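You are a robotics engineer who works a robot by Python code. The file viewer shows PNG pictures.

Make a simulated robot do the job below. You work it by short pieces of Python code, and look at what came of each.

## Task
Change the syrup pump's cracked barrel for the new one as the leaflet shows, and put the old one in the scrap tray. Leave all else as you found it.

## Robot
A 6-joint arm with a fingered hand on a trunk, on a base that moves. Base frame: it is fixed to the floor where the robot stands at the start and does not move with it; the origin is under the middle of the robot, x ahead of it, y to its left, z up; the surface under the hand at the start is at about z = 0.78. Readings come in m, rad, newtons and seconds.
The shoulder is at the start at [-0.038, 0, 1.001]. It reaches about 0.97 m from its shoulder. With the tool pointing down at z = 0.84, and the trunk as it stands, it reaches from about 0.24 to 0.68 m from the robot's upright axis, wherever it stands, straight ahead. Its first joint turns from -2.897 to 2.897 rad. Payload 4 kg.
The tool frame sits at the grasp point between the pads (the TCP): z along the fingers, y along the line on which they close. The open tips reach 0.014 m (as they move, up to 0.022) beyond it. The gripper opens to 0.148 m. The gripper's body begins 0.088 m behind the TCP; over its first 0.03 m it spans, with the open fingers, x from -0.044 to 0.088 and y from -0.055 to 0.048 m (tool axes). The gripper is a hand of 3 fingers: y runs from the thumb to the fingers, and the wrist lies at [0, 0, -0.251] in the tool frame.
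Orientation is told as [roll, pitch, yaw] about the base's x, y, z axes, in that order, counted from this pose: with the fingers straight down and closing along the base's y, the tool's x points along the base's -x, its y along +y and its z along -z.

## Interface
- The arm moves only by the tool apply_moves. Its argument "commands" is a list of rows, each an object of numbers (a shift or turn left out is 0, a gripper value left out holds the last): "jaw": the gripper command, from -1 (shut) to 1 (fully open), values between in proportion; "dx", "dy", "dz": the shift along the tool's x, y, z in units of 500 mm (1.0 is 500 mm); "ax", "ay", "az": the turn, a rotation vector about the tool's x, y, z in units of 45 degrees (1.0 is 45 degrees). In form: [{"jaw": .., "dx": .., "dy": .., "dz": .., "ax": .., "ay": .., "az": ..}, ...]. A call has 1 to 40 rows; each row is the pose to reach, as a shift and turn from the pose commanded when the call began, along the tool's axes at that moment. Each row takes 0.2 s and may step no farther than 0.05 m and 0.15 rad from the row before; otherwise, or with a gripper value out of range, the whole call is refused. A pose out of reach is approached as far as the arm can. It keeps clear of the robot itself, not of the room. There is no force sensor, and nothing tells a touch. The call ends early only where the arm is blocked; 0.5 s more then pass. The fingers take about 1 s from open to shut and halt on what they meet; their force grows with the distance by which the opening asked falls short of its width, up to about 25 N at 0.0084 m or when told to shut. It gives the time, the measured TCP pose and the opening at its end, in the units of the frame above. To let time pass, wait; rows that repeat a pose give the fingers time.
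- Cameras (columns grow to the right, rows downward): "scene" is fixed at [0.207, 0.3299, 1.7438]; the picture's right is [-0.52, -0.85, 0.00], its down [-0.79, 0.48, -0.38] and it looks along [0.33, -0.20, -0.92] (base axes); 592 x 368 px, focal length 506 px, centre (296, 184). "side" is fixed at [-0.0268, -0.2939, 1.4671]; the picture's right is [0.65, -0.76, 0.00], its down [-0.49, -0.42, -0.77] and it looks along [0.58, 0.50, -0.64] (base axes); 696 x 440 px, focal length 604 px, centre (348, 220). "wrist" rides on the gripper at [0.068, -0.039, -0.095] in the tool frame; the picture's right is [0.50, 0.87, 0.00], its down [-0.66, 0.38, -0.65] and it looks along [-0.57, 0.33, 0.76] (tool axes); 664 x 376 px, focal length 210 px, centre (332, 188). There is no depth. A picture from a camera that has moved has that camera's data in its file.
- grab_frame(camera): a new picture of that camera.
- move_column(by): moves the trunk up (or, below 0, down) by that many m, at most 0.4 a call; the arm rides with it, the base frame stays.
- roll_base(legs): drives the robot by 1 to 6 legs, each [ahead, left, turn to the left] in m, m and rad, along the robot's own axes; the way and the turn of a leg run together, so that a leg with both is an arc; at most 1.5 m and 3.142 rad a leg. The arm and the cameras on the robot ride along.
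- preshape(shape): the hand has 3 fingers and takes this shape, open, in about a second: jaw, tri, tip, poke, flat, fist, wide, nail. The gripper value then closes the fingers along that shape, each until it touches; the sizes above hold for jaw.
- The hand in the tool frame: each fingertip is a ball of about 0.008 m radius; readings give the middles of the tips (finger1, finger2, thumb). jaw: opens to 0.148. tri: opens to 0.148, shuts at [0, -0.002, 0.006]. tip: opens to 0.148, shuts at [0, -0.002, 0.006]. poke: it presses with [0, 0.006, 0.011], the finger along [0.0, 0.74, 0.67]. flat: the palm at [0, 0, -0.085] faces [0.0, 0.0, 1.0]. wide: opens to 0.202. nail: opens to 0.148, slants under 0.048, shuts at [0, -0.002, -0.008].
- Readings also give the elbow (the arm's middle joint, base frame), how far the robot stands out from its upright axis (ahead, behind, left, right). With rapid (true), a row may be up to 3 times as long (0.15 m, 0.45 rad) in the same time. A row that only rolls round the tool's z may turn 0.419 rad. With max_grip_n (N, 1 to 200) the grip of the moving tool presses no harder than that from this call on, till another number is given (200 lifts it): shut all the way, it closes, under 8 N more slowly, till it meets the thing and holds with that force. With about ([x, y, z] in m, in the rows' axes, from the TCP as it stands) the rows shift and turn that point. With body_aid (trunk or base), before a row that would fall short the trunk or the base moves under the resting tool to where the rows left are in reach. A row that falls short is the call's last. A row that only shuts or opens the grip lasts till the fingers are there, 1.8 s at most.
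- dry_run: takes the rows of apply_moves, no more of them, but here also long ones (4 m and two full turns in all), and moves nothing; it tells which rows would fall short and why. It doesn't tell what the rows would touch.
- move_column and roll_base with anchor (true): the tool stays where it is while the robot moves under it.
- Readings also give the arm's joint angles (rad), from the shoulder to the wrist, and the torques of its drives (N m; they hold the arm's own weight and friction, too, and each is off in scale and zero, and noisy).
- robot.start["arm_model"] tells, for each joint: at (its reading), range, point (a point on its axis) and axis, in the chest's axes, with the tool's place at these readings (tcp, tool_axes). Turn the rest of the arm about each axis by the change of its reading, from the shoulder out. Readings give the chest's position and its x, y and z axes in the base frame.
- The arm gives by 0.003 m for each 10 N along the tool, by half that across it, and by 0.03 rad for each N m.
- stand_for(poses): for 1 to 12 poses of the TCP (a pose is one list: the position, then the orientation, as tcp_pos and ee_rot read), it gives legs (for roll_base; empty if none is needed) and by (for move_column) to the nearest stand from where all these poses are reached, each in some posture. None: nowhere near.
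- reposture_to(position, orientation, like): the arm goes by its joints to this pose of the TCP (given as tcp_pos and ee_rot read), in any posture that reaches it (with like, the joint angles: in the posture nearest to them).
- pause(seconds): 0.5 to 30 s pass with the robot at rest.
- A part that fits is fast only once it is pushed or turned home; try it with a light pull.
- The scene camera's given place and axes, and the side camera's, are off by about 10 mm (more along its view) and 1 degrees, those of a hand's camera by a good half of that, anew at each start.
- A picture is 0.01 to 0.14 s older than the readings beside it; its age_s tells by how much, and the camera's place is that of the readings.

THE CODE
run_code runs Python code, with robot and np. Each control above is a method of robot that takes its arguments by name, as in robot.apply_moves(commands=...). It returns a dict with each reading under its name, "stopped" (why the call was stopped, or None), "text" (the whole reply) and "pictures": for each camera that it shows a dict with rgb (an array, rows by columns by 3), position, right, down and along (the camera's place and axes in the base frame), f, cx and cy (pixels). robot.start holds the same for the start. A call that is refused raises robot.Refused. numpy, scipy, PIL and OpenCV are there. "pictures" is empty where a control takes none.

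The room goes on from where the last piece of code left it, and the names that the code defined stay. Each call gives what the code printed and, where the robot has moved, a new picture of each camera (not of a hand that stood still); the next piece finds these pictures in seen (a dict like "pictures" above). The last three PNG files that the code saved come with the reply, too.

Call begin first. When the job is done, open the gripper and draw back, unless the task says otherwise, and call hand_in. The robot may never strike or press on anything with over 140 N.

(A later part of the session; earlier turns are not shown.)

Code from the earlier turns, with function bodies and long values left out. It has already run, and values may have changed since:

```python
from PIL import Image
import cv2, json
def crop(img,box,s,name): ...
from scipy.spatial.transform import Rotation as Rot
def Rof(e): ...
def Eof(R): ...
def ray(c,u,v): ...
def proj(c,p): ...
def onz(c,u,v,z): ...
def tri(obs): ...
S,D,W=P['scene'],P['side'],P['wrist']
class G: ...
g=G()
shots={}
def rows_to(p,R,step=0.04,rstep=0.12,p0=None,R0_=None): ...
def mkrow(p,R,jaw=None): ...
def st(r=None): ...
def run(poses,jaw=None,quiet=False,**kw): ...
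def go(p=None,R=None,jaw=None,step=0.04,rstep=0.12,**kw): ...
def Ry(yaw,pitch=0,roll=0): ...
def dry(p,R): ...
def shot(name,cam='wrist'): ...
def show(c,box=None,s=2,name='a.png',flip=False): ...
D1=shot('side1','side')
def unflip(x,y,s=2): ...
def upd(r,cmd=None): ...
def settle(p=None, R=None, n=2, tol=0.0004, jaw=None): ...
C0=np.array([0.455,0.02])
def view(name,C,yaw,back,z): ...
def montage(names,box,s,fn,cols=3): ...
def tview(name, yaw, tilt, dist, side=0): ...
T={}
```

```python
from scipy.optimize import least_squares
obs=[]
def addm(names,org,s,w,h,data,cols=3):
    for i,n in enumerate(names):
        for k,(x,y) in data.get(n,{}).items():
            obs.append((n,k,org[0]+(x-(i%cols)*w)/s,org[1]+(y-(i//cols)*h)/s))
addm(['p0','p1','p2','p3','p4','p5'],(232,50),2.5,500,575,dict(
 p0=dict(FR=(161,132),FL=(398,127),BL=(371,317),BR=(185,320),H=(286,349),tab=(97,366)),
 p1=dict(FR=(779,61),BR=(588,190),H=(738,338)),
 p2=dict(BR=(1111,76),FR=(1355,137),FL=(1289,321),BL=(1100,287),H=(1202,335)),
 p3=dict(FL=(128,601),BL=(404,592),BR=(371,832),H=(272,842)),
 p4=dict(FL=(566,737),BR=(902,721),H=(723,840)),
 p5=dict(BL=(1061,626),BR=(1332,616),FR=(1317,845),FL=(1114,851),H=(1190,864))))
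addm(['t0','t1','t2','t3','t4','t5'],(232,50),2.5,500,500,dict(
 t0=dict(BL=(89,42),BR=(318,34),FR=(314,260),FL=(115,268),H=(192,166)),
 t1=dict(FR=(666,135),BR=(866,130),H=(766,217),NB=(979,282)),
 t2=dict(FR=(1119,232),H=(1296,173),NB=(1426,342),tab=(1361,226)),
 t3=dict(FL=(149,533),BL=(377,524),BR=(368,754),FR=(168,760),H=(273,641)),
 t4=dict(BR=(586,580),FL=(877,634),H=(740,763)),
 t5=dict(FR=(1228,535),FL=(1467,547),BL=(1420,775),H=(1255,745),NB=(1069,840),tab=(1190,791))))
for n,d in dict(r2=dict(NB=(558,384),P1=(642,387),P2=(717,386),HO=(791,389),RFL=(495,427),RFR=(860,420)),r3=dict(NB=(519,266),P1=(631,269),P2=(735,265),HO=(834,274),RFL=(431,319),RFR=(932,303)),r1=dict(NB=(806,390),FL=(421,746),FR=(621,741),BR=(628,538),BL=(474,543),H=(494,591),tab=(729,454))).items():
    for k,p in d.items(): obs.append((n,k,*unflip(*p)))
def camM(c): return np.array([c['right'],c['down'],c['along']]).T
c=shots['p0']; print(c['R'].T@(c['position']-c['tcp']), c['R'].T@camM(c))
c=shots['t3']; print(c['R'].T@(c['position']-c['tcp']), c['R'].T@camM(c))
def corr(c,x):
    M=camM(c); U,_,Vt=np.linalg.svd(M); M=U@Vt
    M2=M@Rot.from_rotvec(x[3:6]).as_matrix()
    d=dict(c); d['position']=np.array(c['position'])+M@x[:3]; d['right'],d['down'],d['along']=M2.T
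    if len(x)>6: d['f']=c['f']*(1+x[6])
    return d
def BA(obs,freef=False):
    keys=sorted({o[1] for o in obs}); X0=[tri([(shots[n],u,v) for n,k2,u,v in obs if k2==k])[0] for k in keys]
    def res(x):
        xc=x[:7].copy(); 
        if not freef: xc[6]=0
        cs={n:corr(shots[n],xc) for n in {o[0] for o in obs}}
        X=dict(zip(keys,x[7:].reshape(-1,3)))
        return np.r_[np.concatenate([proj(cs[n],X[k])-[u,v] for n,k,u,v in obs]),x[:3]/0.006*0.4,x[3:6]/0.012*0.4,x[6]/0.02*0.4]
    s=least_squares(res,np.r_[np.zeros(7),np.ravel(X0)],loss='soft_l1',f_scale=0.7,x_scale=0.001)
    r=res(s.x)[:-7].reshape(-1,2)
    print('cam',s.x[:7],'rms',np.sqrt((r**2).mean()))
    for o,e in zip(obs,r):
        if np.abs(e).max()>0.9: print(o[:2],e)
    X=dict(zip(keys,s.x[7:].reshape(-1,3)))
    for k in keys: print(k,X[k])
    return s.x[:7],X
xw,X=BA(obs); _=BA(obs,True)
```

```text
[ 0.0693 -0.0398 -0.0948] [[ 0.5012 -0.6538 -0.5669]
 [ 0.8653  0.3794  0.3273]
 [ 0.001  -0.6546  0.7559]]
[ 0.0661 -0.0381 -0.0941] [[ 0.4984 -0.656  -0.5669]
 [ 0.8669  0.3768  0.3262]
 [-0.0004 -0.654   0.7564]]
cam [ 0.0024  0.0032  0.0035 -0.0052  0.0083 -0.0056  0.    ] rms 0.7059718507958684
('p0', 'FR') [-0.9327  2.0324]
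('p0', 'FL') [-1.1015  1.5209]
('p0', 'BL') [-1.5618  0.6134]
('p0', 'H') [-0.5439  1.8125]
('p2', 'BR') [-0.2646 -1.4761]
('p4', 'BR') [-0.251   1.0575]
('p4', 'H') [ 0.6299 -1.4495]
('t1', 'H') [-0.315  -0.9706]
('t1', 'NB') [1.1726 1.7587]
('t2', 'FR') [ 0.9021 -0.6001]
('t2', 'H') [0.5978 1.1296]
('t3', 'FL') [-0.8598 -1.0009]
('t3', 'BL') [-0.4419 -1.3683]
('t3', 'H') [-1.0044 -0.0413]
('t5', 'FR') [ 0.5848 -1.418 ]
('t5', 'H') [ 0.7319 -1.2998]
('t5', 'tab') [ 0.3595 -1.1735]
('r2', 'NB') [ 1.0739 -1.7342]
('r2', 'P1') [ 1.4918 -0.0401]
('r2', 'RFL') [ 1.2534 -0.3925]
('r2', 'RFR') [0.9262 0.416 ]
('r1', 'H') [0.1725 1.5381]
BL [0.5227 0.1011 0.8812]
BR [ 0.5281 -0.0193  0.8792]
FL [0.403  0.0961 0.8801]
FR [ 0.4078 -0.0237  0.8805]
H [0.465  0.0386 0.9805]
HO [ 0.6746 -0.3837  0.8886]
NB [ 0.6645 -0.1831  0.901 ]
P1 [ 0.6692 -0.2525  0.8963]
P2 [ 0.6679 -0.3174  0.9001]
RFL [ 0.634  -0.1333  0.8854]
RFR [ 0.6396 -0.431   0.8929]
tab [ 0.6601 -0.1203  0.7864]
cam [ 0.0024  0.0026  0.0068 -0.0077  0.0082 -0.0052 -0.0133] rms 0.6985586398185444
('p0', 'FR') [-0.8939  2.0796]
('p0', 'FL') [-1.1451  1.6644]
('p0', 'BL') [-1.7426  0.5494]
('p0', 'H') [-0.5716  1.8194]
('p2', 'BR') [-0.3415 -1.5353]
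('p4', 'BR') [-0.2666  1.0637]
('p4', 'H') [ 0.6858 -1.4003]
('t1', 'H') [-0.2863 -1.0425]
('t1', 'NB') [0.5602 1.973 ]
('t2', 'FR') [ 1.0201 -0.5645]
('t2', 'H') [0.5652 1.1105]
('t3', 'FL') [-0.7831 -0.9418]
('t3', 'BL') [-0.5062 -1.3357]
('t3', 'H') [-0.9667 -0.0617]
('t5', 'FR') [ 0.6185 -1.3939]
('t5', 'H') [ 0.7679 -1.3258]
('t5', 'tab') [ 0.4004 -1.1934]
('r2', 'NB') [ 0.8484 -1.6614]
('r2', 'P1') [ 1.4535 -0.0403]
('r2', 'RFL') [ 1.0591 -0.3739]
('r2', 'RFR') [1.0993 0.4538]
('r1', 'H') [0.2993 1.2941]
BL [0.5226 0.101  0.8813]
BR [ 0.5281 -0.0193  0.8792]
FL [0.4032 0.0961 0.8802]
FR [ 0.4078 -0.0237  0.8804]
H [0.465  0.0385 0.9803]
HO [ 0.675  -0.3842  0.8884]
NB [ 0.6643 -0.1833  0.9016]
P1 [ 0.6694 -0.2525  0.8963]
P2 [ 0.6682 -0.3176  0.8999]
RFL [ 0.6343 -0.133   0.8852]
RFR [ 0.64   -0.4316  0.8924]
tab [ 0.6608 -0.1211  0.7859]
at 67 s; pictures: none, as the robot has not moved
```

```python
wn=[n for n,c in shots.items() if c['cam']=='wrist']
for n in wn:
    c=shots[n]; print(n,c['R'].T@(c['position']-c['tcp']),np.degrees(Rot.from_matrix(c['R'].T@camM(c)@(shots['p0']['R'].T@camM(shots['p0'])).T).as_rotvec()).round(2),c['age_s'])
tm=np.mean([shots[n]['R'].T@(shots[n]['position']-shots[n]['tcp']) for n in wn],0)
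Mm=Rot.from_matrix([shots[n]['R'].T@camM(shots[n]) for n in wn]).mean().as_matrix()
print(tm,Mm)
def fromtcp(c,w=1.0):
    d=dict(c); d['position']=w*(c['tcp']+c['R']@tm)+(1-w)*c['position']
    M=Rot.from_matrix([c['R']@Mm,camM(c)]).mean([w+1e-9,1-w+1e-9]).as_matrix(); d['right'],d['down'],d['along']=M.T; return d
raw=dict(shots)
for w in (1.0,0.5):
    for n in wn: shots[n]=fromtcp(raw[n],w)
    print('w',w); xw,X=BA(obs)
shots.update(raw)
print(robot.grab_frame(camera='wrist')['text'])
```

```text
l0 [ 0.0684 -0.0399 -0.0952] [0.01 0.14 0.04] 0.088
l1 [ 0.0681 -0.0385 -0.0944] [-0.11  0.09  0.03] 0.087
l2 [ 0.0685 -0.0404 -0.0944] [-0.04  0.14 -0.02] 0.085
l3 [ 0.0679 -0.0392 -0.0949] [0.1  0.17 0.05] 0.068
r0 [ 0.0669 -0.0395 -0.0956] [-0.    0.12  0.02] 0.094
r1 [ 0.0674 -0.0407 -0.0947] [-0.08  0.15 -0.03] 0.065
r2 [ 0.0686 -0.0407 -0.0941] [ 0.06 -0.03  0.18] 0.07
r3 [ 0.0684 -0.0385 -0.0945] [-0.03  0.04  0.14] 0.072
back [ 0.0681 -0.039  -0.0944] [-0.03  0.07  0.15] 0.089
p0 [ 0.0693 -0.0398 -0.0948] [-0. -0.  0.] 0.094
p1 [ 0.0674 -0.0375 -0.0945] [0.   0.11 0.12] 0.083
p2 [ 0.0676 -0.038  -0.0933] [-0.1   0.02  0.11] 0.071
p3 [ 0.0678 -0.0391 -0.0948] [-0.05  0.07  0.  ] 0.086
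p4 [ 0.0668 -0.0392 -0.0946] [0.08 0.15 0.03] 0.074
p5 [ 0.0677 -0.0388 -0.0951] [-0.09  0.12  0.03] 0.062
t0 [ 0.0674 -0.0393 -0.0948] [0.01 0.24 0.04] 0.067
t1 [ 0.0677 -0.0396 -0.0938] [0.02 0.1  0.05] 0.075
t2 [ 0.0662 -0.0398 -0.0958] [0.01 0.06 0.09] 0.08
t3 [ 0.0661 -0.0381 -0.0941] [-0.05  0.08  0.18] 0.084
t5 [ 0.067  -0.039  -0.0956] [ 0.08 -0.04  0.02] 0.069
t4 [ 0.0668 -0.0377 -0.0949] [0.03 0.03 0.1 ] 0.066
[ 0.0676 -0.0392 -0.0947] [[ 0.5002 -0.6552 -0.5661]
 [ 0.8659  0.3786  0.3269]
 [ 0.0002 -0.6537  0.7567]]
w 1.0
cam [ 0.0026  0.0044  0.0041 -0.0023  0.01   -0.0119 -0.    ] rms 0.6633700762036654
('p0', 'FR') [-1.0422  0.862 ]
('p0', 'BL') [-1.1847  0.0726]
('p0', 'H') [-0.5834  1.0972]
('p1', 'BR') [-0.114   1.0678]
('p1', 'H') [0.4911 1.0258]
('p2', 'BR') [ 0.6182 -1.0662]
('p2', 'FR') [ 1.0213 -0.1508]
('p4', 'FL') [-0.6452 -1.3159]
('p4', 'H') [-0.341  -1.8932]
('t1', 'FR') [ 0.033  -1.1585]
('t1', 'BR') [-0.3079 -0.9148]
('t1', 'H') [-0.7547 -1.7793]
('t1', 'NB') [1.6664 1.1378]
('t2', 'H') [-0.4331  2.0846]
('t3', 'H') [-0.7924  0.9819]
('t4', 'BR') [0.8701 1.9454]
('t4', 'FL') [0.4602 1.6968]
('t4', 'H') [0.4445 1.8747]
('t5', 'NB') [0.0084 1.033 ]
('r2', 'NB') [ 0.1042 -1.7665]
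('r1', 'H') [-0.0261  1.0909]
BL [0.522  0.1016 0.8817]
BR [ 0.5285 -0.0187  0.8798]
FL [0.4028 0.0959 0.8803]
FR [ 0.4084 -0.0238  0.8803]
H [0.4652 0.0387 0.9812]
HO [ 0.6765 -0.3824  0.8887]
NB [ 0.6664 -0.1817  0.8996]
P1 [ 0.6725 -0.2514  0.8941]
P2 [ 0.6707 -0.3165  0.8989]
RFL [ 0.6373 -0.1301  0.8816]
RFR [ 0.6411 -0.4294  0.894 ]
tab [ 0.663  -0.1199  0.7834]
w 0.5
cam [ 0.0025  0.0038  0.004  -0.0033  0.0096 -0.0092 -0.    ] rms 0.6155948046837341
('p0', 'FR') [-1.0615  1.486 ]
('p0', 'FL') [-1.0613  0.8435]
('p0', 'BL') [-1.4373  0.3584]
('p0', 'H') [-0.6024  1.5059]
('p2', 'BR') [ 0.1578 -1.3492]
('p2', 'FR') [ 0.9193 -0.3199]
('p4', 'FL') [-0.354  -1.1119]
('p4', 'H') [ 0.1287 -1.6972]
('t1', 'H') [-0.5381 -1.396 ]
('t1', 'NB') [1.4077 1.4292]
('t2', 'H') [0.083  1.5963]
('t4', 'BR') [0.5446 1.1672]
('t4', 'FL') [0.3096 0.99  ]
('t4', 'H') [0.3959 1.1994]
('r2', 'NB') [ 0.5467 -1.7393]
('r2', 'P1') [ 0.9575 -0.0402]
('r1', 'H') [0.1241 1.3333]
BL [0.5223 0.1013 0.8813]
BR [ 0.5283 -0.019   0.8794]
FL [0.4029 0.0959 0.8801]
FR [ 0.4082 -0.0238  0.8804]
H [0.4651 0.0387 0.9808]
HO [ 0.6756 -0.3829  0.8885]
NB [ 0.6655 -0.1824  0.9   ]
P1 [ 0.6708 -0.2519  0.8951]
P2 [ 0.6694 -0.3169  0.8993]
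RFL [ 0.6355 -0.1318  0.8835]
RFR [ 0.6407 -0.4303  0.893 ]
tab [ 0.6616 -0.1199  0.7848]
taken
at 67 s; pictures: none, as the robot has not moved
```

```python
for n in wn: shots[n]=fromtcp(raw[n],0.5)
xw,X=BA([o for o in obs if not (o[1]=='NB' and o[0] in('t1','r2'))])
def wc(c): return corr(c,xw)
_shot=shot
def shot(name,cam='wrist'):
    c=_shot(name,cam)
    if cam=='wrist': raw[name]=c; shots[name]=fromtcp(c,0.5); return wc(shots[name])
    return corr(c,xs if cam=='side' else xsc)
def fitcam(c,pts):
    def res(x): 
        d=corr(c,x); return np.r_[np.concatenate([proj(d,p)-uv for p,uv in pts]),x[:3]/0.012*0.5,x[3:]/0.02*0.5]
    s=least_squares(res,np.zeros(6),x_scale=0.001); print(s.x,res(s.x)[:-6].round(1)); return s.x
xs=fitcam(D,[(X['FL'],(325+52/6,200+505/6)),(X['FR'],(325+488/6,200+752/6)),(X['BR'],(325+778/6,200+441/6)),(X['H'],(325+441/6,200+127/6)),(X['NB'],(230+1148/3,70+583/3)),(X['tab'],(230+965/3,70+695/3)),(X['FR']-[0,0,0.1],(325+466/6,200+1037/6))])
xsc=fitcam(S,[(X['FL'],(300+242/4,855/4)),(X['FR'],(300+459/4,714/4)),(X['BR'],(300+299/4,516/4)),(X['BL'],(300+87/4,648/4)),(X['H'],(300+305/4,582/4)),(X['NB'],(300+421/4,132/4)),(X['tab'],(300+290/4,322/4)),(X['P1'],(300+528/4,72/4))])
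def circ(cen,r,R=np.eye(3),n=48):
    t=np.linspace(0,2*np.pi,n+1); return np.array(cen)+(np.c_[r*np.cos(t),r*np.sin(t),0*t])@R.T
def ov(c,curves,center,half,s=8,dots=True):
    u,v=proj(c,center); hw,hh=(half,half) if np.isscalar(half) else half
    x0,y0=int(round(u-hw)),int(round(v-hh))
    im=Image.fromarray(np.asarray(c['rgb']).astype(np.uint8)).crop((x0,y0,x0+2*hw,y0+2*hh)).resize((2*hw*s,2*hh*s),Image.BICUBIC)
    a=np.array(im)
    for cv_ in curves:
        for p in np.atleast_2d(cv_):
            q=(proj(c,p)-[x0,y0])*s; cv2.circle(a,(int(round(q[0])),int(round(q[1]))),1,(0,255,255),-1)
    cv2.putText(a,f'{x0},{y0} x{s}',(3,14),0,0.5,(0,255,0),1)
    return a
def tile(ims,fn,cols=3):
    h=max(i.shape[0] for i in ims);w=max(i.shape[1] for i in ims); rows=(len(ims)+cols-1)//cols
    M=np.zeros((h*rows,w*min(cols,len(ims)),3),np.uint8)
    for i,a in enumerate(ims): M[(i//cols)*h:(i//cols)*h+a.shape[0],(i%cols)*w:(i%cols)*w+a.shape[1]]=a
    Image.fromarray(M).save(fn)
AX=np.array([0.4654,0.0386])
def ac(z,r,A=None): return circ(np.r_[AX if A is None else A,z],r)
cv_=[ac(0.882,0.027),ac(0.914,0.027),ac(0.952,0.016),ac(0.978,0.016),ac(0.914,0.009)]
tile([ov(wc(shots['t4']),cv_,[*AX,0.93],(36,50),7),ov(wc(shots['t1']),cv_,[*AX,0.93],(36,55),7),ov(corr(D1,xs),cv_,[*AX,0.93],(36,50),7)],'a.png')
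```

```text
cam [ 0.0029  0.004   0.0041 -0.0029  0.0079 -0.0085  0.    ] rms 0.5778648251275476
('p0', 'FR') [-0.9924  1.4887]
('p0', 'FL') [-1.      0.8832]
('p0', 'BL') [-1.3714  0.4041]
('p0', 'H') [-0.62    1.5246]
('p2', 'BR') [ 0.1866 -1.3417]
('p2', 'FR') [ 0.9274 -0.3138]
('p4', 'FL') [-0.3087 -1.1276]
('p4', 'H') [ 0.0733 -1.7023]
('t1', 'H') [-0.5552 -1.3725]
('t2', 'H') [0.0677 1.5824]
('t3', 'H') [-0.9543  0.4235]
('t4', 'BR') [0.5593 1.2089]
('t4', 'FL') [0.2974 1.018 ]
('t4', 'H') [0.3948 1.2247]
('r2', 'P1') [ 1.0046 -0.0403]
('r1', 'H') [0.0663 1.2078]
BL [0.5224 0.1012 0.8814]
BR [ 0.5283 -0.0191  0.8794]
FL [0.403  0.096  0.8801]
FR [ 0.4082 -0.0237  0.8804]
H [0.4651 0.0386 0.9809]
HO [ 0.6755 -0.383   0.8885]
NB [ 0.6649 -0.1824  0.9004]
P1 [ 0.6708 -0.2521  0.8951]
P2 [ 0.6693 -0.317   0.8993]
RFL [ 0.6356 -0.132   0.8835]
RFR [ 0.6405 -0.4304  0.8931]
tab [ 0.6617 -0.1205  0.7843]
[ 0.0037  0.0004 -0.0052  0.0078 -0.0015 -0.001 ] [-0.1 -0.6  0.3 -0.4  0.4  0.  -0.1  0.9  0.1 -0.5 -0.1  0.2 -0.5  0.4]
[-0.0083 -0.0043  0.0257 -0.0185 -0.0095 -0.0058] [ 0.2  0.   0.  -0.  -0.  -0.1  0.1 -0.5 -0.4  0.3  0.3  0.   0.1  0.4 -0.4 -0.1]
at 67 s; pictures: a.png
```

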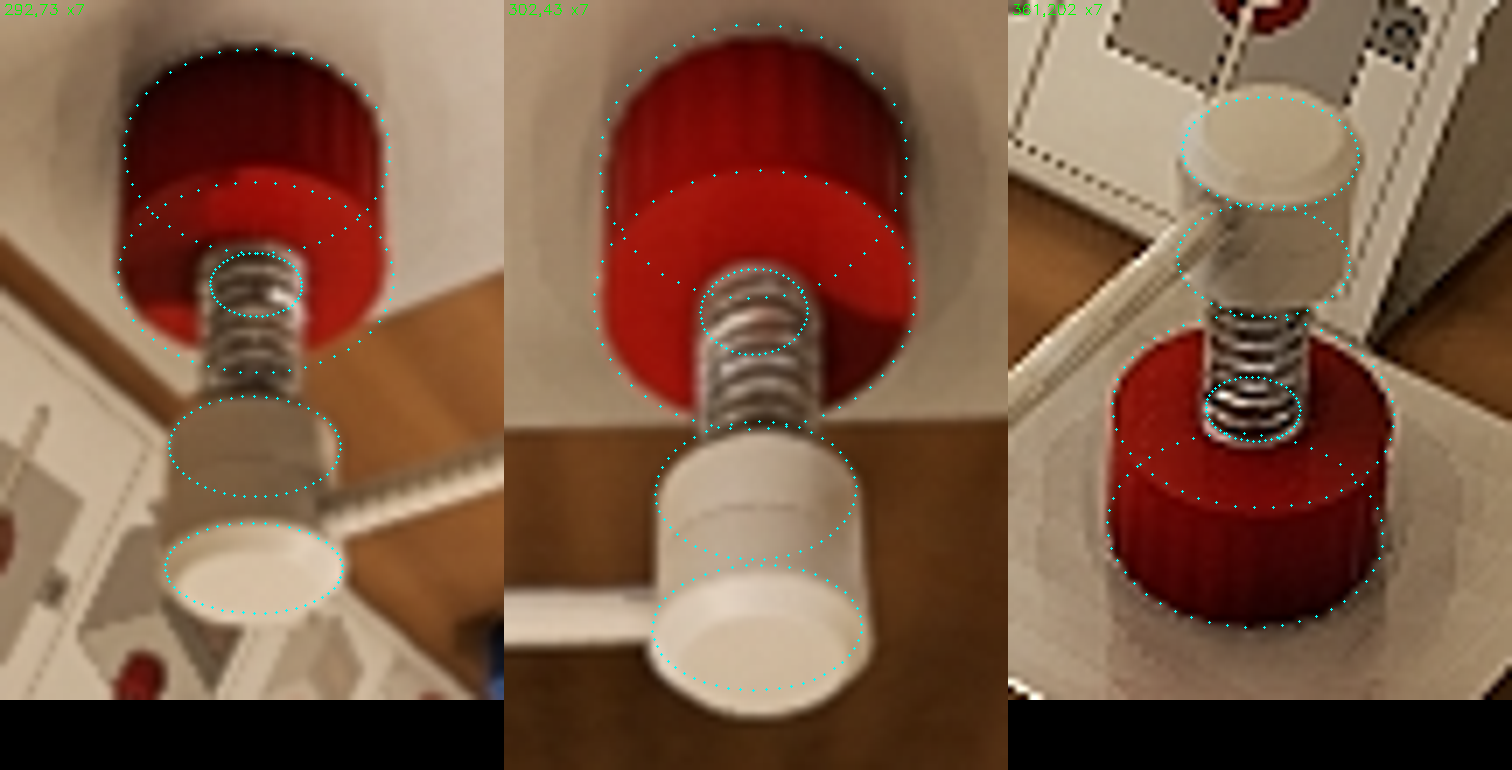

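```python
def view(name,C,yaw,back,z):
    a=np.radians(yaw+30); p=np.r_[np.array(C)-back*np.array([np.cos(a),np.sin(a)]),z]
    go(p,Ry(yaw),rstep=0.14,quiet=True); r=robot.pause(seconds=0.5); st(r); print('   model-meas',g.p-r['tcp_pos'],np.degrees(Rot.from_matrix(g.R@Rof(r['ee_rot']).T).as_rotvec()).round(2)); g.last=r; return shot(name)
go([0.55,-0.2,1.06])
view('k0',[0.668,-0.22],-30,0.04,0.95)
view('k1',[0.668,-0.35],-30,0.04,0.95)
view('k2',[0.668,-0.35],-120,0.03,0.95)
view('k3',[0.668,-0.22],-120,0.03,0.95)
view('k4',[0.668,-0.22],-180,0.02,0.95)
view('k5',[0.668,-0.22],40,0.03,0.95)
montage(['k0','k1','k2','k3','k4','k5'],(207,50,457,280),2,'a.png')
```

```text
t 68.4 tcp [ 0.5486 -0.1928  1.0585] rot [  0.2  -0.1 -29.9] gap 0.1479 q [0.293, 0.155, 0.0, 1.7, 0.054, 1.126, -1.36] stop None
t 70.3 tcp [ 0.6249 -0.2208  0.9502] rot [  0.2  -0.1 -29.9] gap 0.1479 q [0.288, 0.469, 0.0, 1.524, 0.058, 0.988, -1.363] stop None
   model-meas [ 0.0031  0.0008 -0.0002] [-0.09  0.19 -0.09]
t 72.2 tcp [ 0.6261 -0.3489  0.9502] rot [  0.2  -0.1 -29.9] gap 0.1479 q [0.503, 0.609, 0.0, 1.29, 0.091, 1.096, -1.587] stop None
   model-meas [ 0.0019 -0.0011 -0.0002] [-0.09  0.19 -0.09]
t 75.5 tcp [ 0.6682 -0.3189  0.9511] rot [   0.3   -0.1 -119.7] gap 0.1479 q [0.426, 0.675, 0.0, 1.15, 0.073, 1.161, 0.073] stop None
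   model-meas [-0.0002 -0.0011 -0.0011] [ 0.19  0.22 -0.25]
t 77.3 tcp [ 0.6704 -0.1896  0.9487] rot [   0.2   -0.1 -119.7] gap 0.1479 q [0.216, 0.56, 0.0, 1.354, 0.038, 1.061, 0.291] stop None
   model-meas [-0.0024 -0.0004  0.0013] [ 0.18  0.09 -0.25]
t 79.7 tcp [ 0.6853 -0.2093  0.9498] rot [  0.2   0.  179.9] gap 0.1479 q [0.243, 0.618, 0.0, 1.248, 0.04, 1.114, 1.319] stop None
   model-meas [ 0.     -0.0007  0.0002] [ 0.17 -0.    0.09]
RESYNC: time: 82.7
tcp_pos: [0.6646, -0.2385, 0.9512]
ee_rot: [-0.004, -0.009, 1.372]
finger_gap: 0.1479
shape: jaw
fingertips: [[0.0716, 0.0413, 0.0064], [-0.0713, 0.0413, 0.0061], [0.0002, -0.0818, 0.0063]]
joint angles: [0.304, 0.581, 0.0, 1.318, 0.066, 1.08, 3.011]
joint torques: [1.39, -22.81, -0.47, -7.44, 0.06, -0.01, -0.13]
elbow: [0.3586, -0.1405, 1.3296]
out of reach, approached as far as the ar
t 83.2 tcp [ 0.6647 -0.2384  0.951 ] rot [-0.3 -0.5 78.8] gap 0.1479 q [0.304, 0.581, 0.0, 1.318, 0.066, 1.08, 3.009] stop None
   model-meas [-0.0001 -0.0001  0.0002] [ 0.01  0.06 -0.17]
at 83 s; pictures: scene, wrist, side, a.png
```

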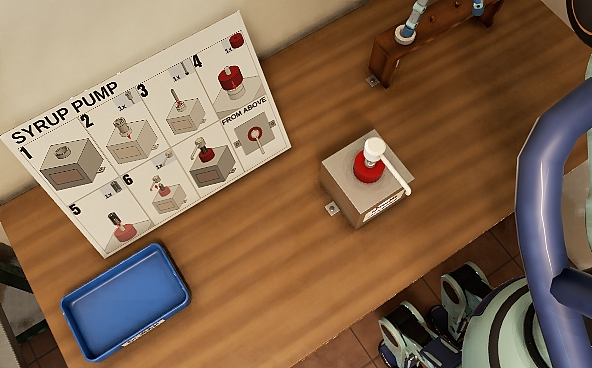

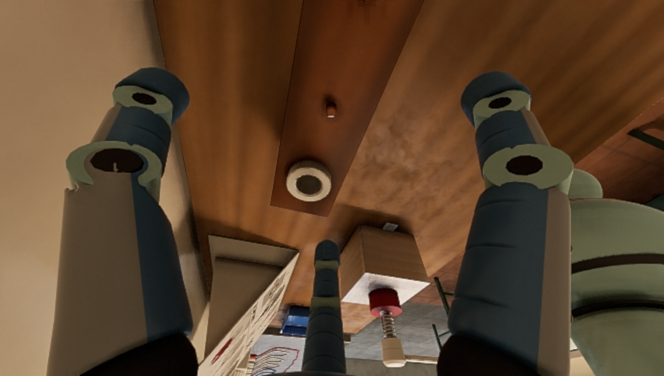

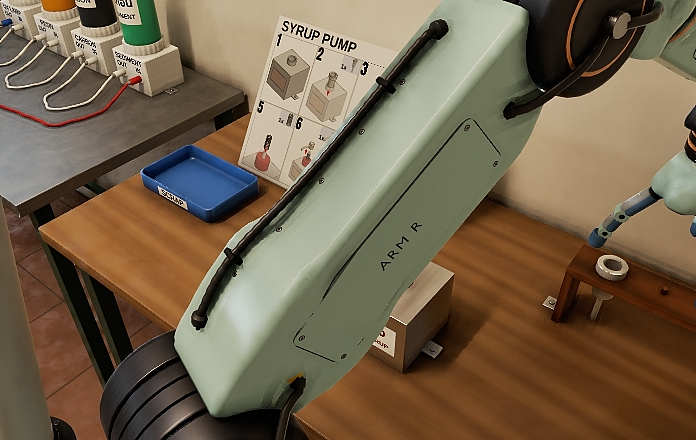

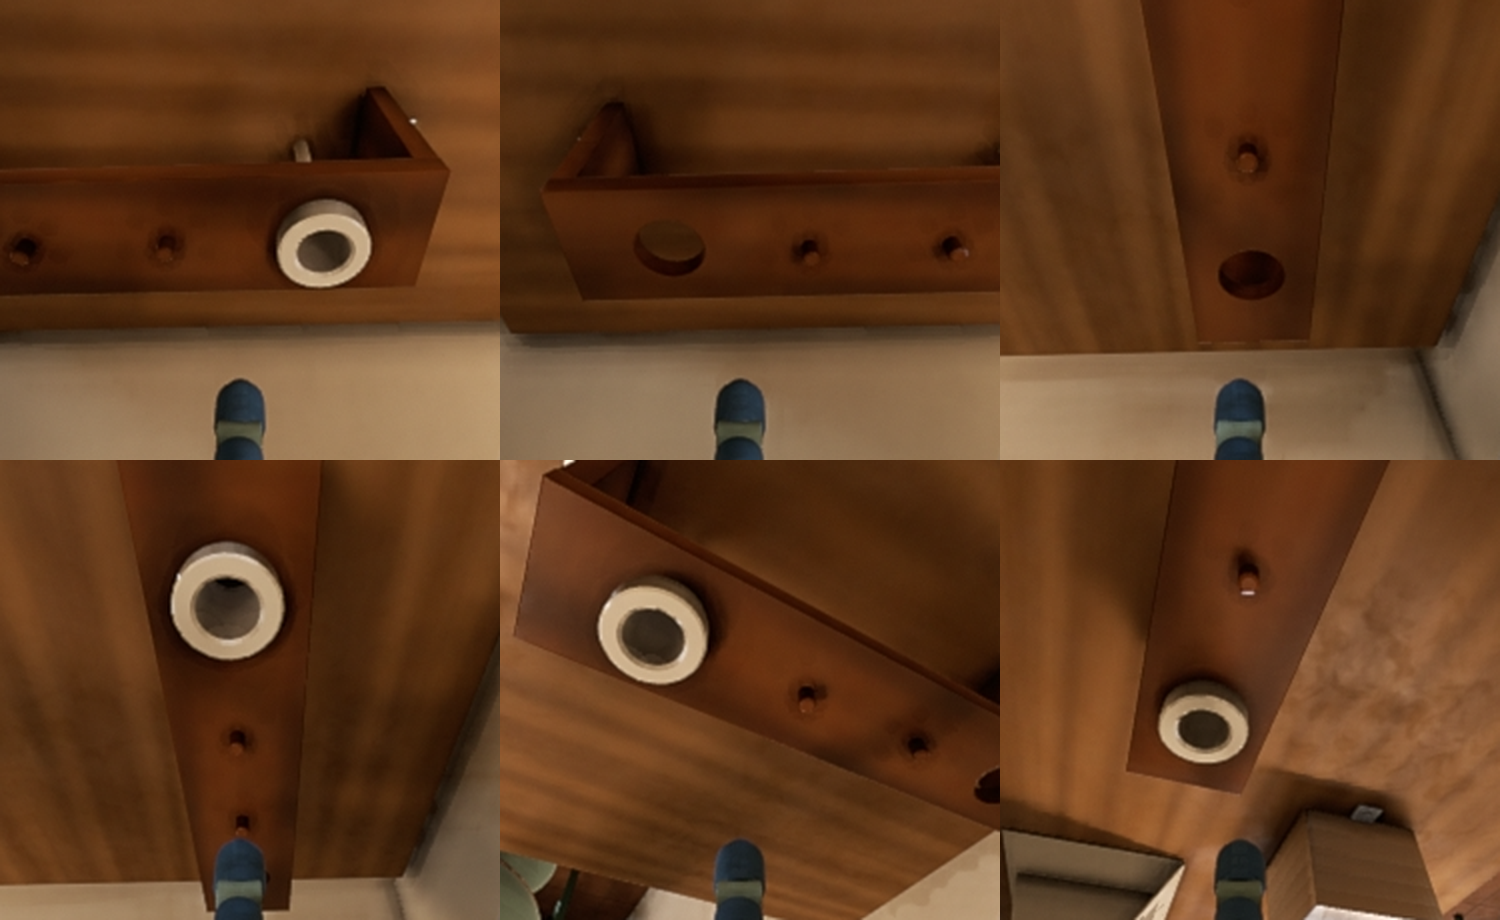

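```python
def yaw_now():
    q=g.last['joint angles']; est=-30-np.degrees(q[6]+1.055+1.07*q[0]-0.003)
    y=np.degrees(Eof(g.R)[2]); return y+360*round((est-y)/360)
def goy(p,yaw,jaw=None,step=0.04,rstep=0.14,quiet=False,**kw):
    p=g.p.copy() if p is None else np.array(p,float); y0=yaw_now()
    E=Rot.from_matrix(g.R@Ry(y0).T).as_rotvec()
    n=max(1,int(np.ceil(np.linalg.norm(p-g.p)/step-1e-6)),int(np.ceil((abs(np.radians(yaw-y0))+np.linalg.norm(E))/rstep-1e-6)))
    return run([(g.p+(p-g.p)*i/n,Rot.from_rotvec(E*(1-i/n)).as_matrix()@Ry(y0+(yaw-y0)*i/n)) for i in range(1,n+1)],jaw,quiet,**kw)
print(yaw_now())
addm(['k0','k1','k2','k3','k4','k5'],(207,50),2,500,460,dict(
 k0=dict(NB=(324,250),P1=(165,252),P2=(18,257),RFL=(450,169),RBL=(415,285)),
 k1=dict(HO=(669,248),P2=(811,258),P1=(960,253),RFR=(542,191),RBR=(582,299)),
 k2=dict(P2=(1248,163),HO=(1251,275),RFR=(1197,343),RBR=(1310,339)),
 k3=dict(NB=(228,607),P1=(238,749),RFR=(206,911),RBR=(290,910)),
 k4=dict(NB=(652,634),P1=(807,705),RBL=(546,475),RFL=(514,635)),
 k5=dict(NB=(1204,728),P1=(1248,589),RBL=(1127,770),RFL=(1243,793))))
obs=[o for o in obs if not (o[1]=='NB' and o[0] in('t1','r2')) and not(o[0][0]=='r')]
xw,X=BA(obs)
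goy([0.62,-0.22,1.02],-30)
```

```text
-281.3901905080511
cam [ 0.0023  0.0048  0.004  -0.0002  0.009  -0.0065 -0.    ] rms 0.6294006332681338
('p0', 'FR') [-0.9149  1.6183]
('p0', 'FL') [-0.9823  0.6739]
('p0', 'BL') [-1.3558  0.4345]
('p0', 'H') [-0.343   1.5633]
('p2', 'BR') [ 0.3195 -1.5538]
('p4', 'FL') [-0.2978 -1.1172]
('p4', 'H') [ 0.3734 -1.7479]
('t1', 'H') [-0.3897 -1.1659]
('t2', 'H') [0.4329 1.5584]
('t4', 'BR') [0.4691 1.127 ]
('t4', 'FL') [0.2405 0.9936]
('t4', 'H') [0.5205 1.4776]
('k0', 'P1') [1.1168 0.4534]
('k2', 'RFR') [ 0.3012 -1.2602]
('k3', 'NB') [-1.3159  0.2387]
('k3', 'P1') [-2.4711  0.0439]
('k5', 'NB') [-0.906  0.094]
('k5', 'P1') [ 0.0505 -1.5741]
('k5', 'RFL') [-1.0535  0.3251]
BL [0.5226 0.1012 0.8814]
BR [ 0.5283 -0.0193  0.8791]
FL [0.4029 0.0961 0.8799]
FR [ 0.4083 -0.0237  0.8803]
H [0.4651 0.0386 0.9814]
HO [ 0.6728 -0.3829  0.8885]
NB [ 0.6651 -0.1831  0.8979]
P1 [ 0.6671 -0.2527  0.8984]
P2 [ 0.6702 -0.3186  0.8985]
RBL [ 0.6942 -0.1328  0.8881]
RBR [ 0.7079 -0.4325  0.887 ]
RFL [ 0.6305 -0.1351  0.8879]
RFR [ 0.6432 -0.4323  0.889 ]
tab [ 0.6603 -0.1198  0.7849]
t 90.0 tcp [ 0.6203 -0.2201  1.0207] rot [  0.   -0.1 -29.6] gap 0.1479 q [0.297, 0.384, 0.0, 1.459, 0.052, 1.138, -1.367] stop None
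at 90 s; pictures: scene, wrist, side
```

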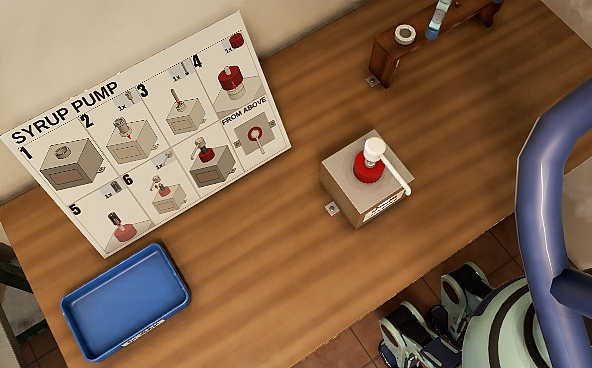

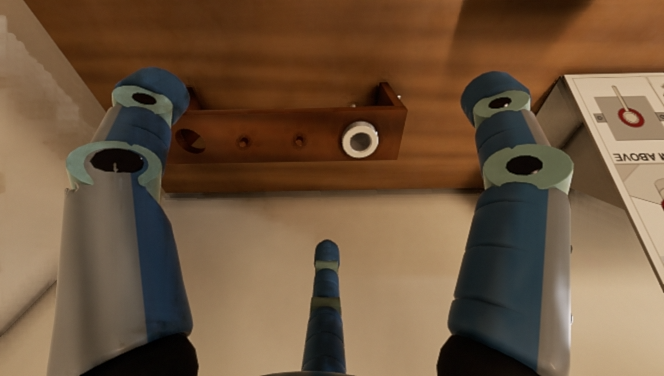

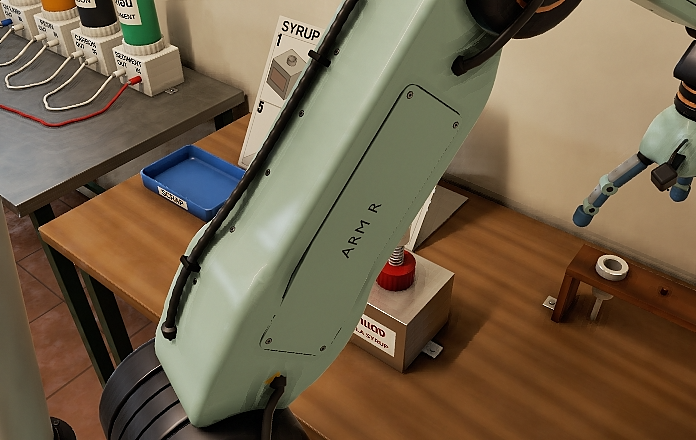

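```python
goy([0.55,-0.08,1.08],-90)
goy([*AX,1.06],-147.4)
def grip(jaw,n=1,**kw):
    r=robot.apply_moves(commands=[dict(jaw=float(jaw))]*n,**kw); g.last=r; g.jaw=jaw
    print('jaw',round(jaw,3),'gap',r['finger_gap'],'tips',r['fingertips'],r['stopped']); return r
def jw(gap): return gap/0.148*2-1
ims=[]
for gp in (0.06,0.034,0.01):
    grip(jw(gp),2); c=shot('tmp','side'); ims.append(ov(c,[g.p+g.R@np.array(t) for t in g.last['fingertips']],g.p+[0,0,0.03],(50,70),5))
tile(ims,'a.png')
grip(jw(0.06),2)
```

```text
t 92.1 tcp [ 0.5497 -0.081   1.0792] rot [  0.2  -0.4 -89.8] gap 0.1479 q [0.03, 0.093, 0.0, 1.719, -0.003, 1.161, -0.028] stop None
t 94.1 tcp [0.4662 0.04   1.0596] rot [   0.2   -0.3 -147.1] gap 0.1479 q [-0.309, -0.052, 0.0, 1.977, -0.063, 1.063, 1.337] stop None
jaw -0.189 gap 0.0591 tips [[0.0319, 0.0182, 0.0058], [-0.0319, 0.0182, 0.0057], [-0.0008, -0.0381, 0.0057]] None
jaw -0.541 gap 0.0325 tips [[0.0212, 0.0119, 0.0058], [-0.0215, 0.012, 0.0062], [-0.0005, -0.0245, 0.0056]] None
jaw -0.865 gap 0.0106 tips [[0.0098, 0.0051, 0.0049], [-0.0087, 0.0048, 0.0049], [0.0005, -0.012, 0.0054]] None
jaw -0.189 gap 0.0593 tips [[0.0319, 0.0182, 0.006], [-0.0327, 0.0189, 0.0063], [-0.0002, -0.0385, 0.0065]] None
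at 101 s; pictures: scene, wrist, side, a.png
```

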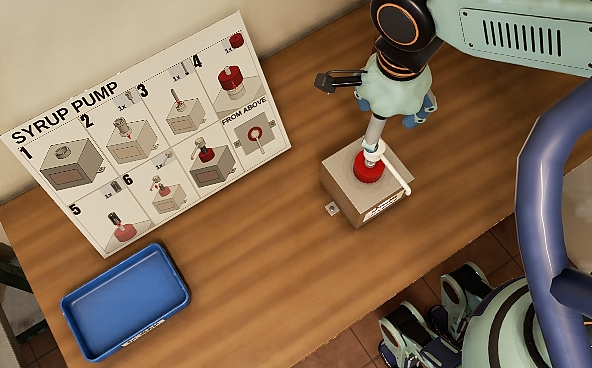

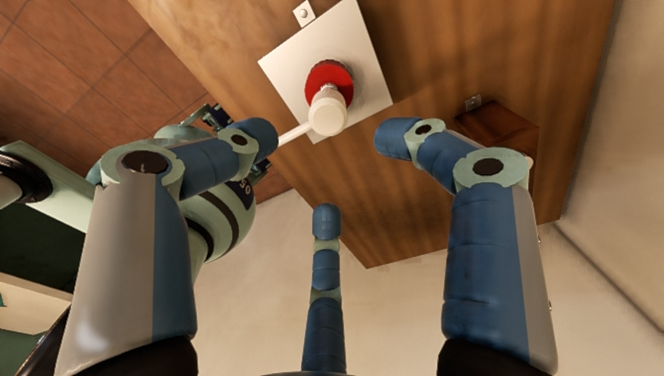

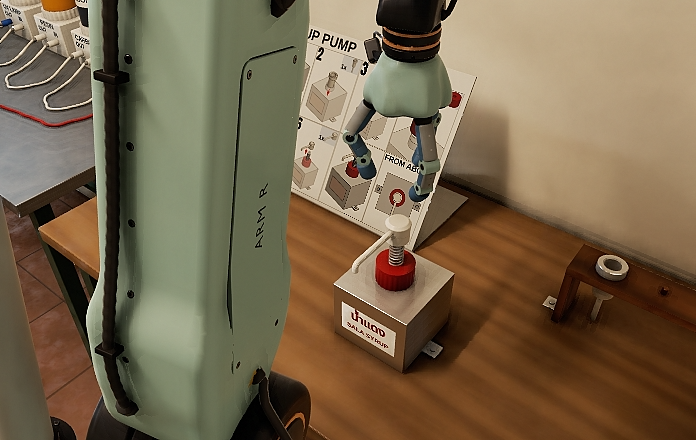

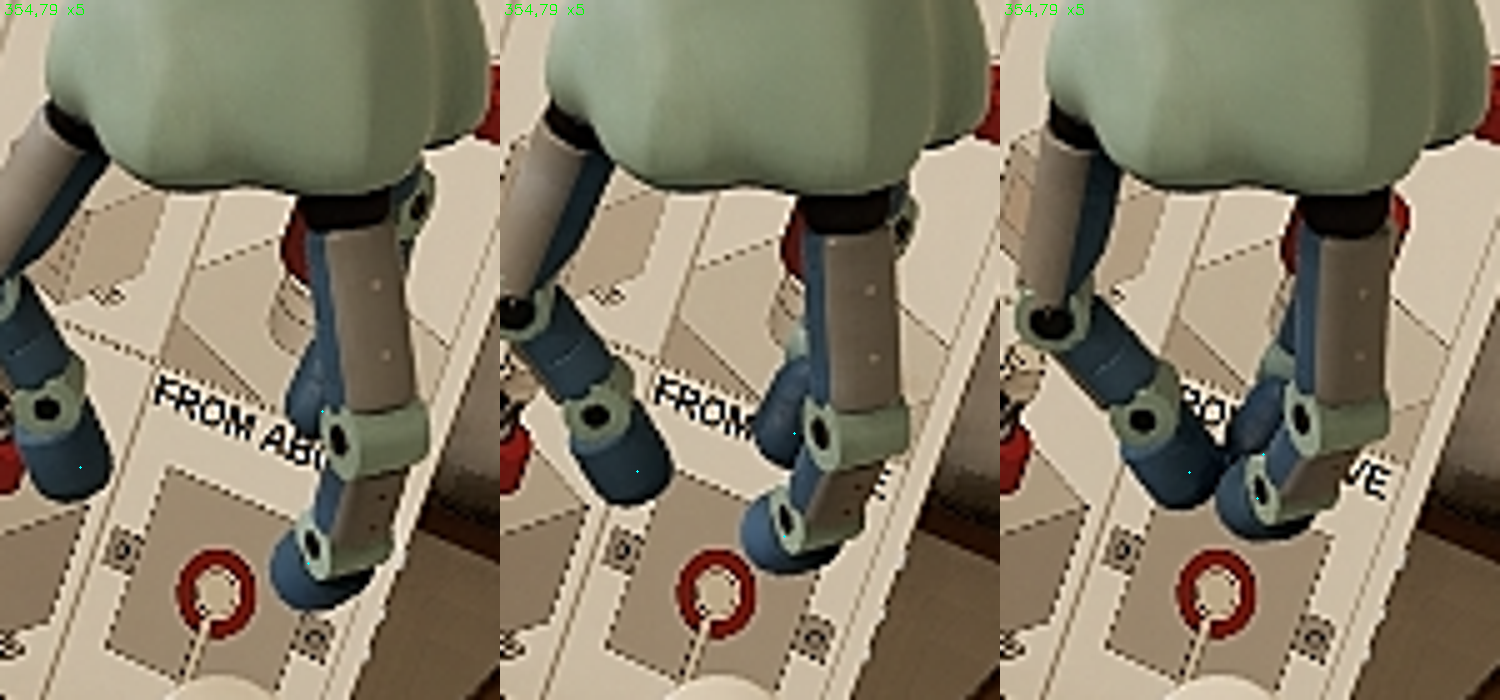

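```python
g.hist=[]
def sync(gain=0.5):
    r=g.last; dp=np.array(r['tcp_pos'])-g.p; dr=Rot.from_matrix(Rof(r['ee_rot'])@g.R.T).as_rotvec()
    g.p=g.p+gain*dp; g.R=Rot.from_rotvec(gain*dr).as_matrix()@g.R
def wait(t=0.5):
    r=robot.pause(seconds=t); g.last=r; print('   meas',np.array(r['tcp_pos']),np.degrees(r['ee_rot']).round(2),'meas-model mm',((r['tcp_pos']-g.p)*1000).round(1),'tq',r['joint torques']); return r
wait(); sync(0.6)
goy([*AX,1.01],-147.4); wait(); sync(0.4)
goy([*AX,0.973],-147.4,step=0.02); wait()
pump=[ac(0.882,0.0265),ac(0.913,0.0265),ac(0.952,0.0168),ac(0.979,0.0168),ac(0.913,0.010)]
c=shot('h0'); d=shot('h0s','side')
tile([ov(c,pump,[*AX,0.94],(60,70),6),ov(d,pump,[*AX,0.94],(60,70),6)],'a.png')
```

```text
meas [0.4664 0.0397 1.0595] [   0.06   -0.29 -147.02] meas-model mm [ 1.   1.1 -0.5] tq [0.01, -11.44, -0.38, -7.79, 0.04, 0.05, -0.08]
t 101.9 tcp [0.4633 0.0381 1.0088] rot [   0.2    0.2 -147.5] gap 0.0593 q [-0.304, -0.002, 0.0, 2.073, -0.066, 0.908, 1.347] stop None
   meas [0.4636 0.0381 1.0085] [   0.23    0.23 -147.48] meas-model mm [-1.8 -0.5 -1.5] tq [-0.17, -12.36, -0.31, -6.94, 0.0, 0.09, -0.09]
t 103.1 tcp [0.4635 0.0392 0.9729] rot [   0.2    0.2 -147.5] gap 0.0594 q [-0.297, 0.059, 0.0, 2.121, -0.072, 0.801, 1.349] stop None
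   meas [0.4636 0.0392 0.9734] [   0.23    0.23 -147.48] meas-model mm [-1.8  0.6  0.4] tq [-0.07, -13.12, -0.34, -6.53, 0.02, 0.08, -0.06]
at 104 s; pictures: scene, wrist, side, a.png
```

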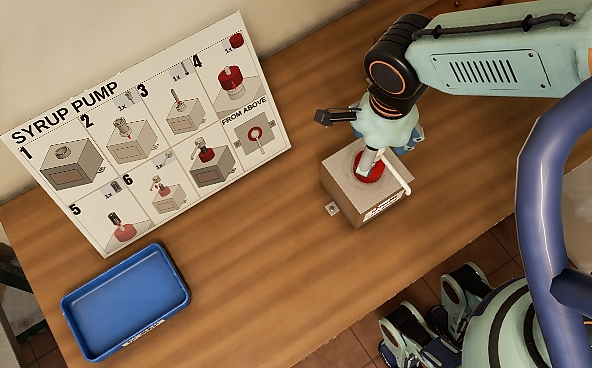

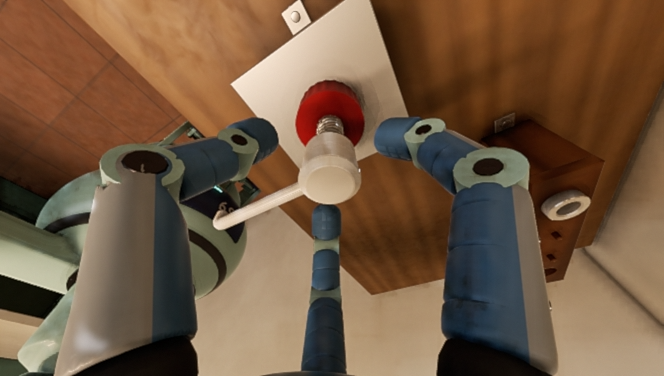

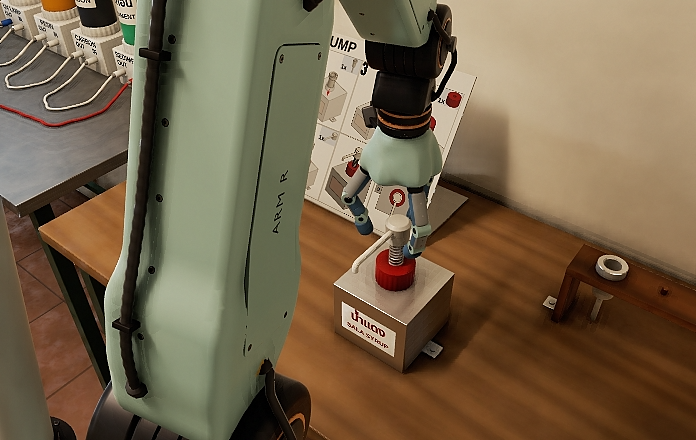

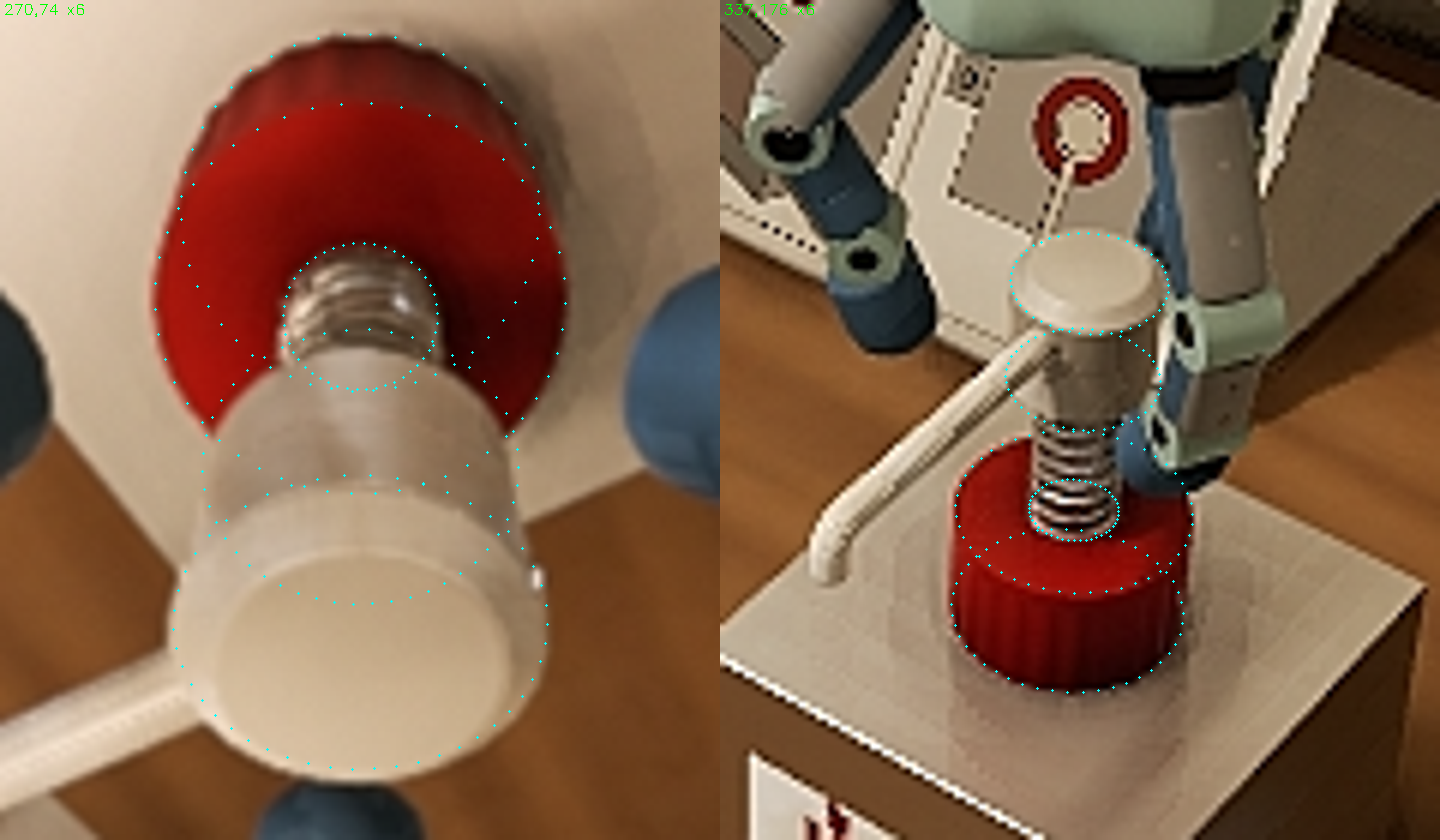

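```python
sync(0.8)
go([*AX,0.973]); 
grip(jw(0.04)); grip(-1,2,max_grip_n=25); wait()
c=shot('h1')
for i in range(4):
    go(g.p+[0,0,0.002],quiet=True); r=g.last; print(g.p[2],np.array(r['tcp_pos']),r['joint torques'],r['finger_gap'])
c2=shot('h2'); d=shot('h2s','side')
tile([ov(c,[],[*AX,0.94],(50,70),5),ov(c2,[],[*AX,0.94],(50,70),5),ov(d,pump,[*AX,0.94],(50,70),5)],'a.png')
```

```text
t 104.4 tcp [0.4658 0.0369 0.9726] rot [  -0.2    0.  -147.4] gap 0.0594 q [-0.29, 0.066, 0.0, 2.114, -0.059, 0.803, 1.333] stop None
jaw -0.459 gap 0.0407 tips [[0.0238, 0.0141, 0.0053], [-0.024, 0.0134, 0.006], [-0.0006, -0.0288, 0.0054]] None
jaw -1 gap 0.0284 tips [[0.0178, 0.0111, 0.0054], [-0.0177, 0.0105, 0.0048], [0.0001, -0.0202, 0.0049]] None
   meas [0.4656 0.037  0.9724] [  -0.23    0.   -147.42] meas-model mm [ 0.2 -1.6 -0.6] tq [-0.07, -13.1, -0.45, -6.82, 0.05, 0.08, -0.05]
0.975 [0.4662 0.0378 0.9743] [0.09, -12.7, -0.59, -7.28, 0.03, 0.06, -0.11] 0.0284
0.977 [0.4663 0.0384 0.9766] [-0.16, -12.96, -0.51, -6.89, -0.01, 0.11, -0.04] 0.0284
0.979 [0.4649 0.0389 0.9783] [-0.09, -12.52, -0.35, -7.03, 0.03, 0.01, -0.06] 0.0284
0.981 [0.4664 0.0371 0.9793] [0.05, -12.78, -0.45, -6.85, 0.0, 0.09, -0.09] 0.0284
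at 110 s; pictures: scene, wrist, side, a.png
```

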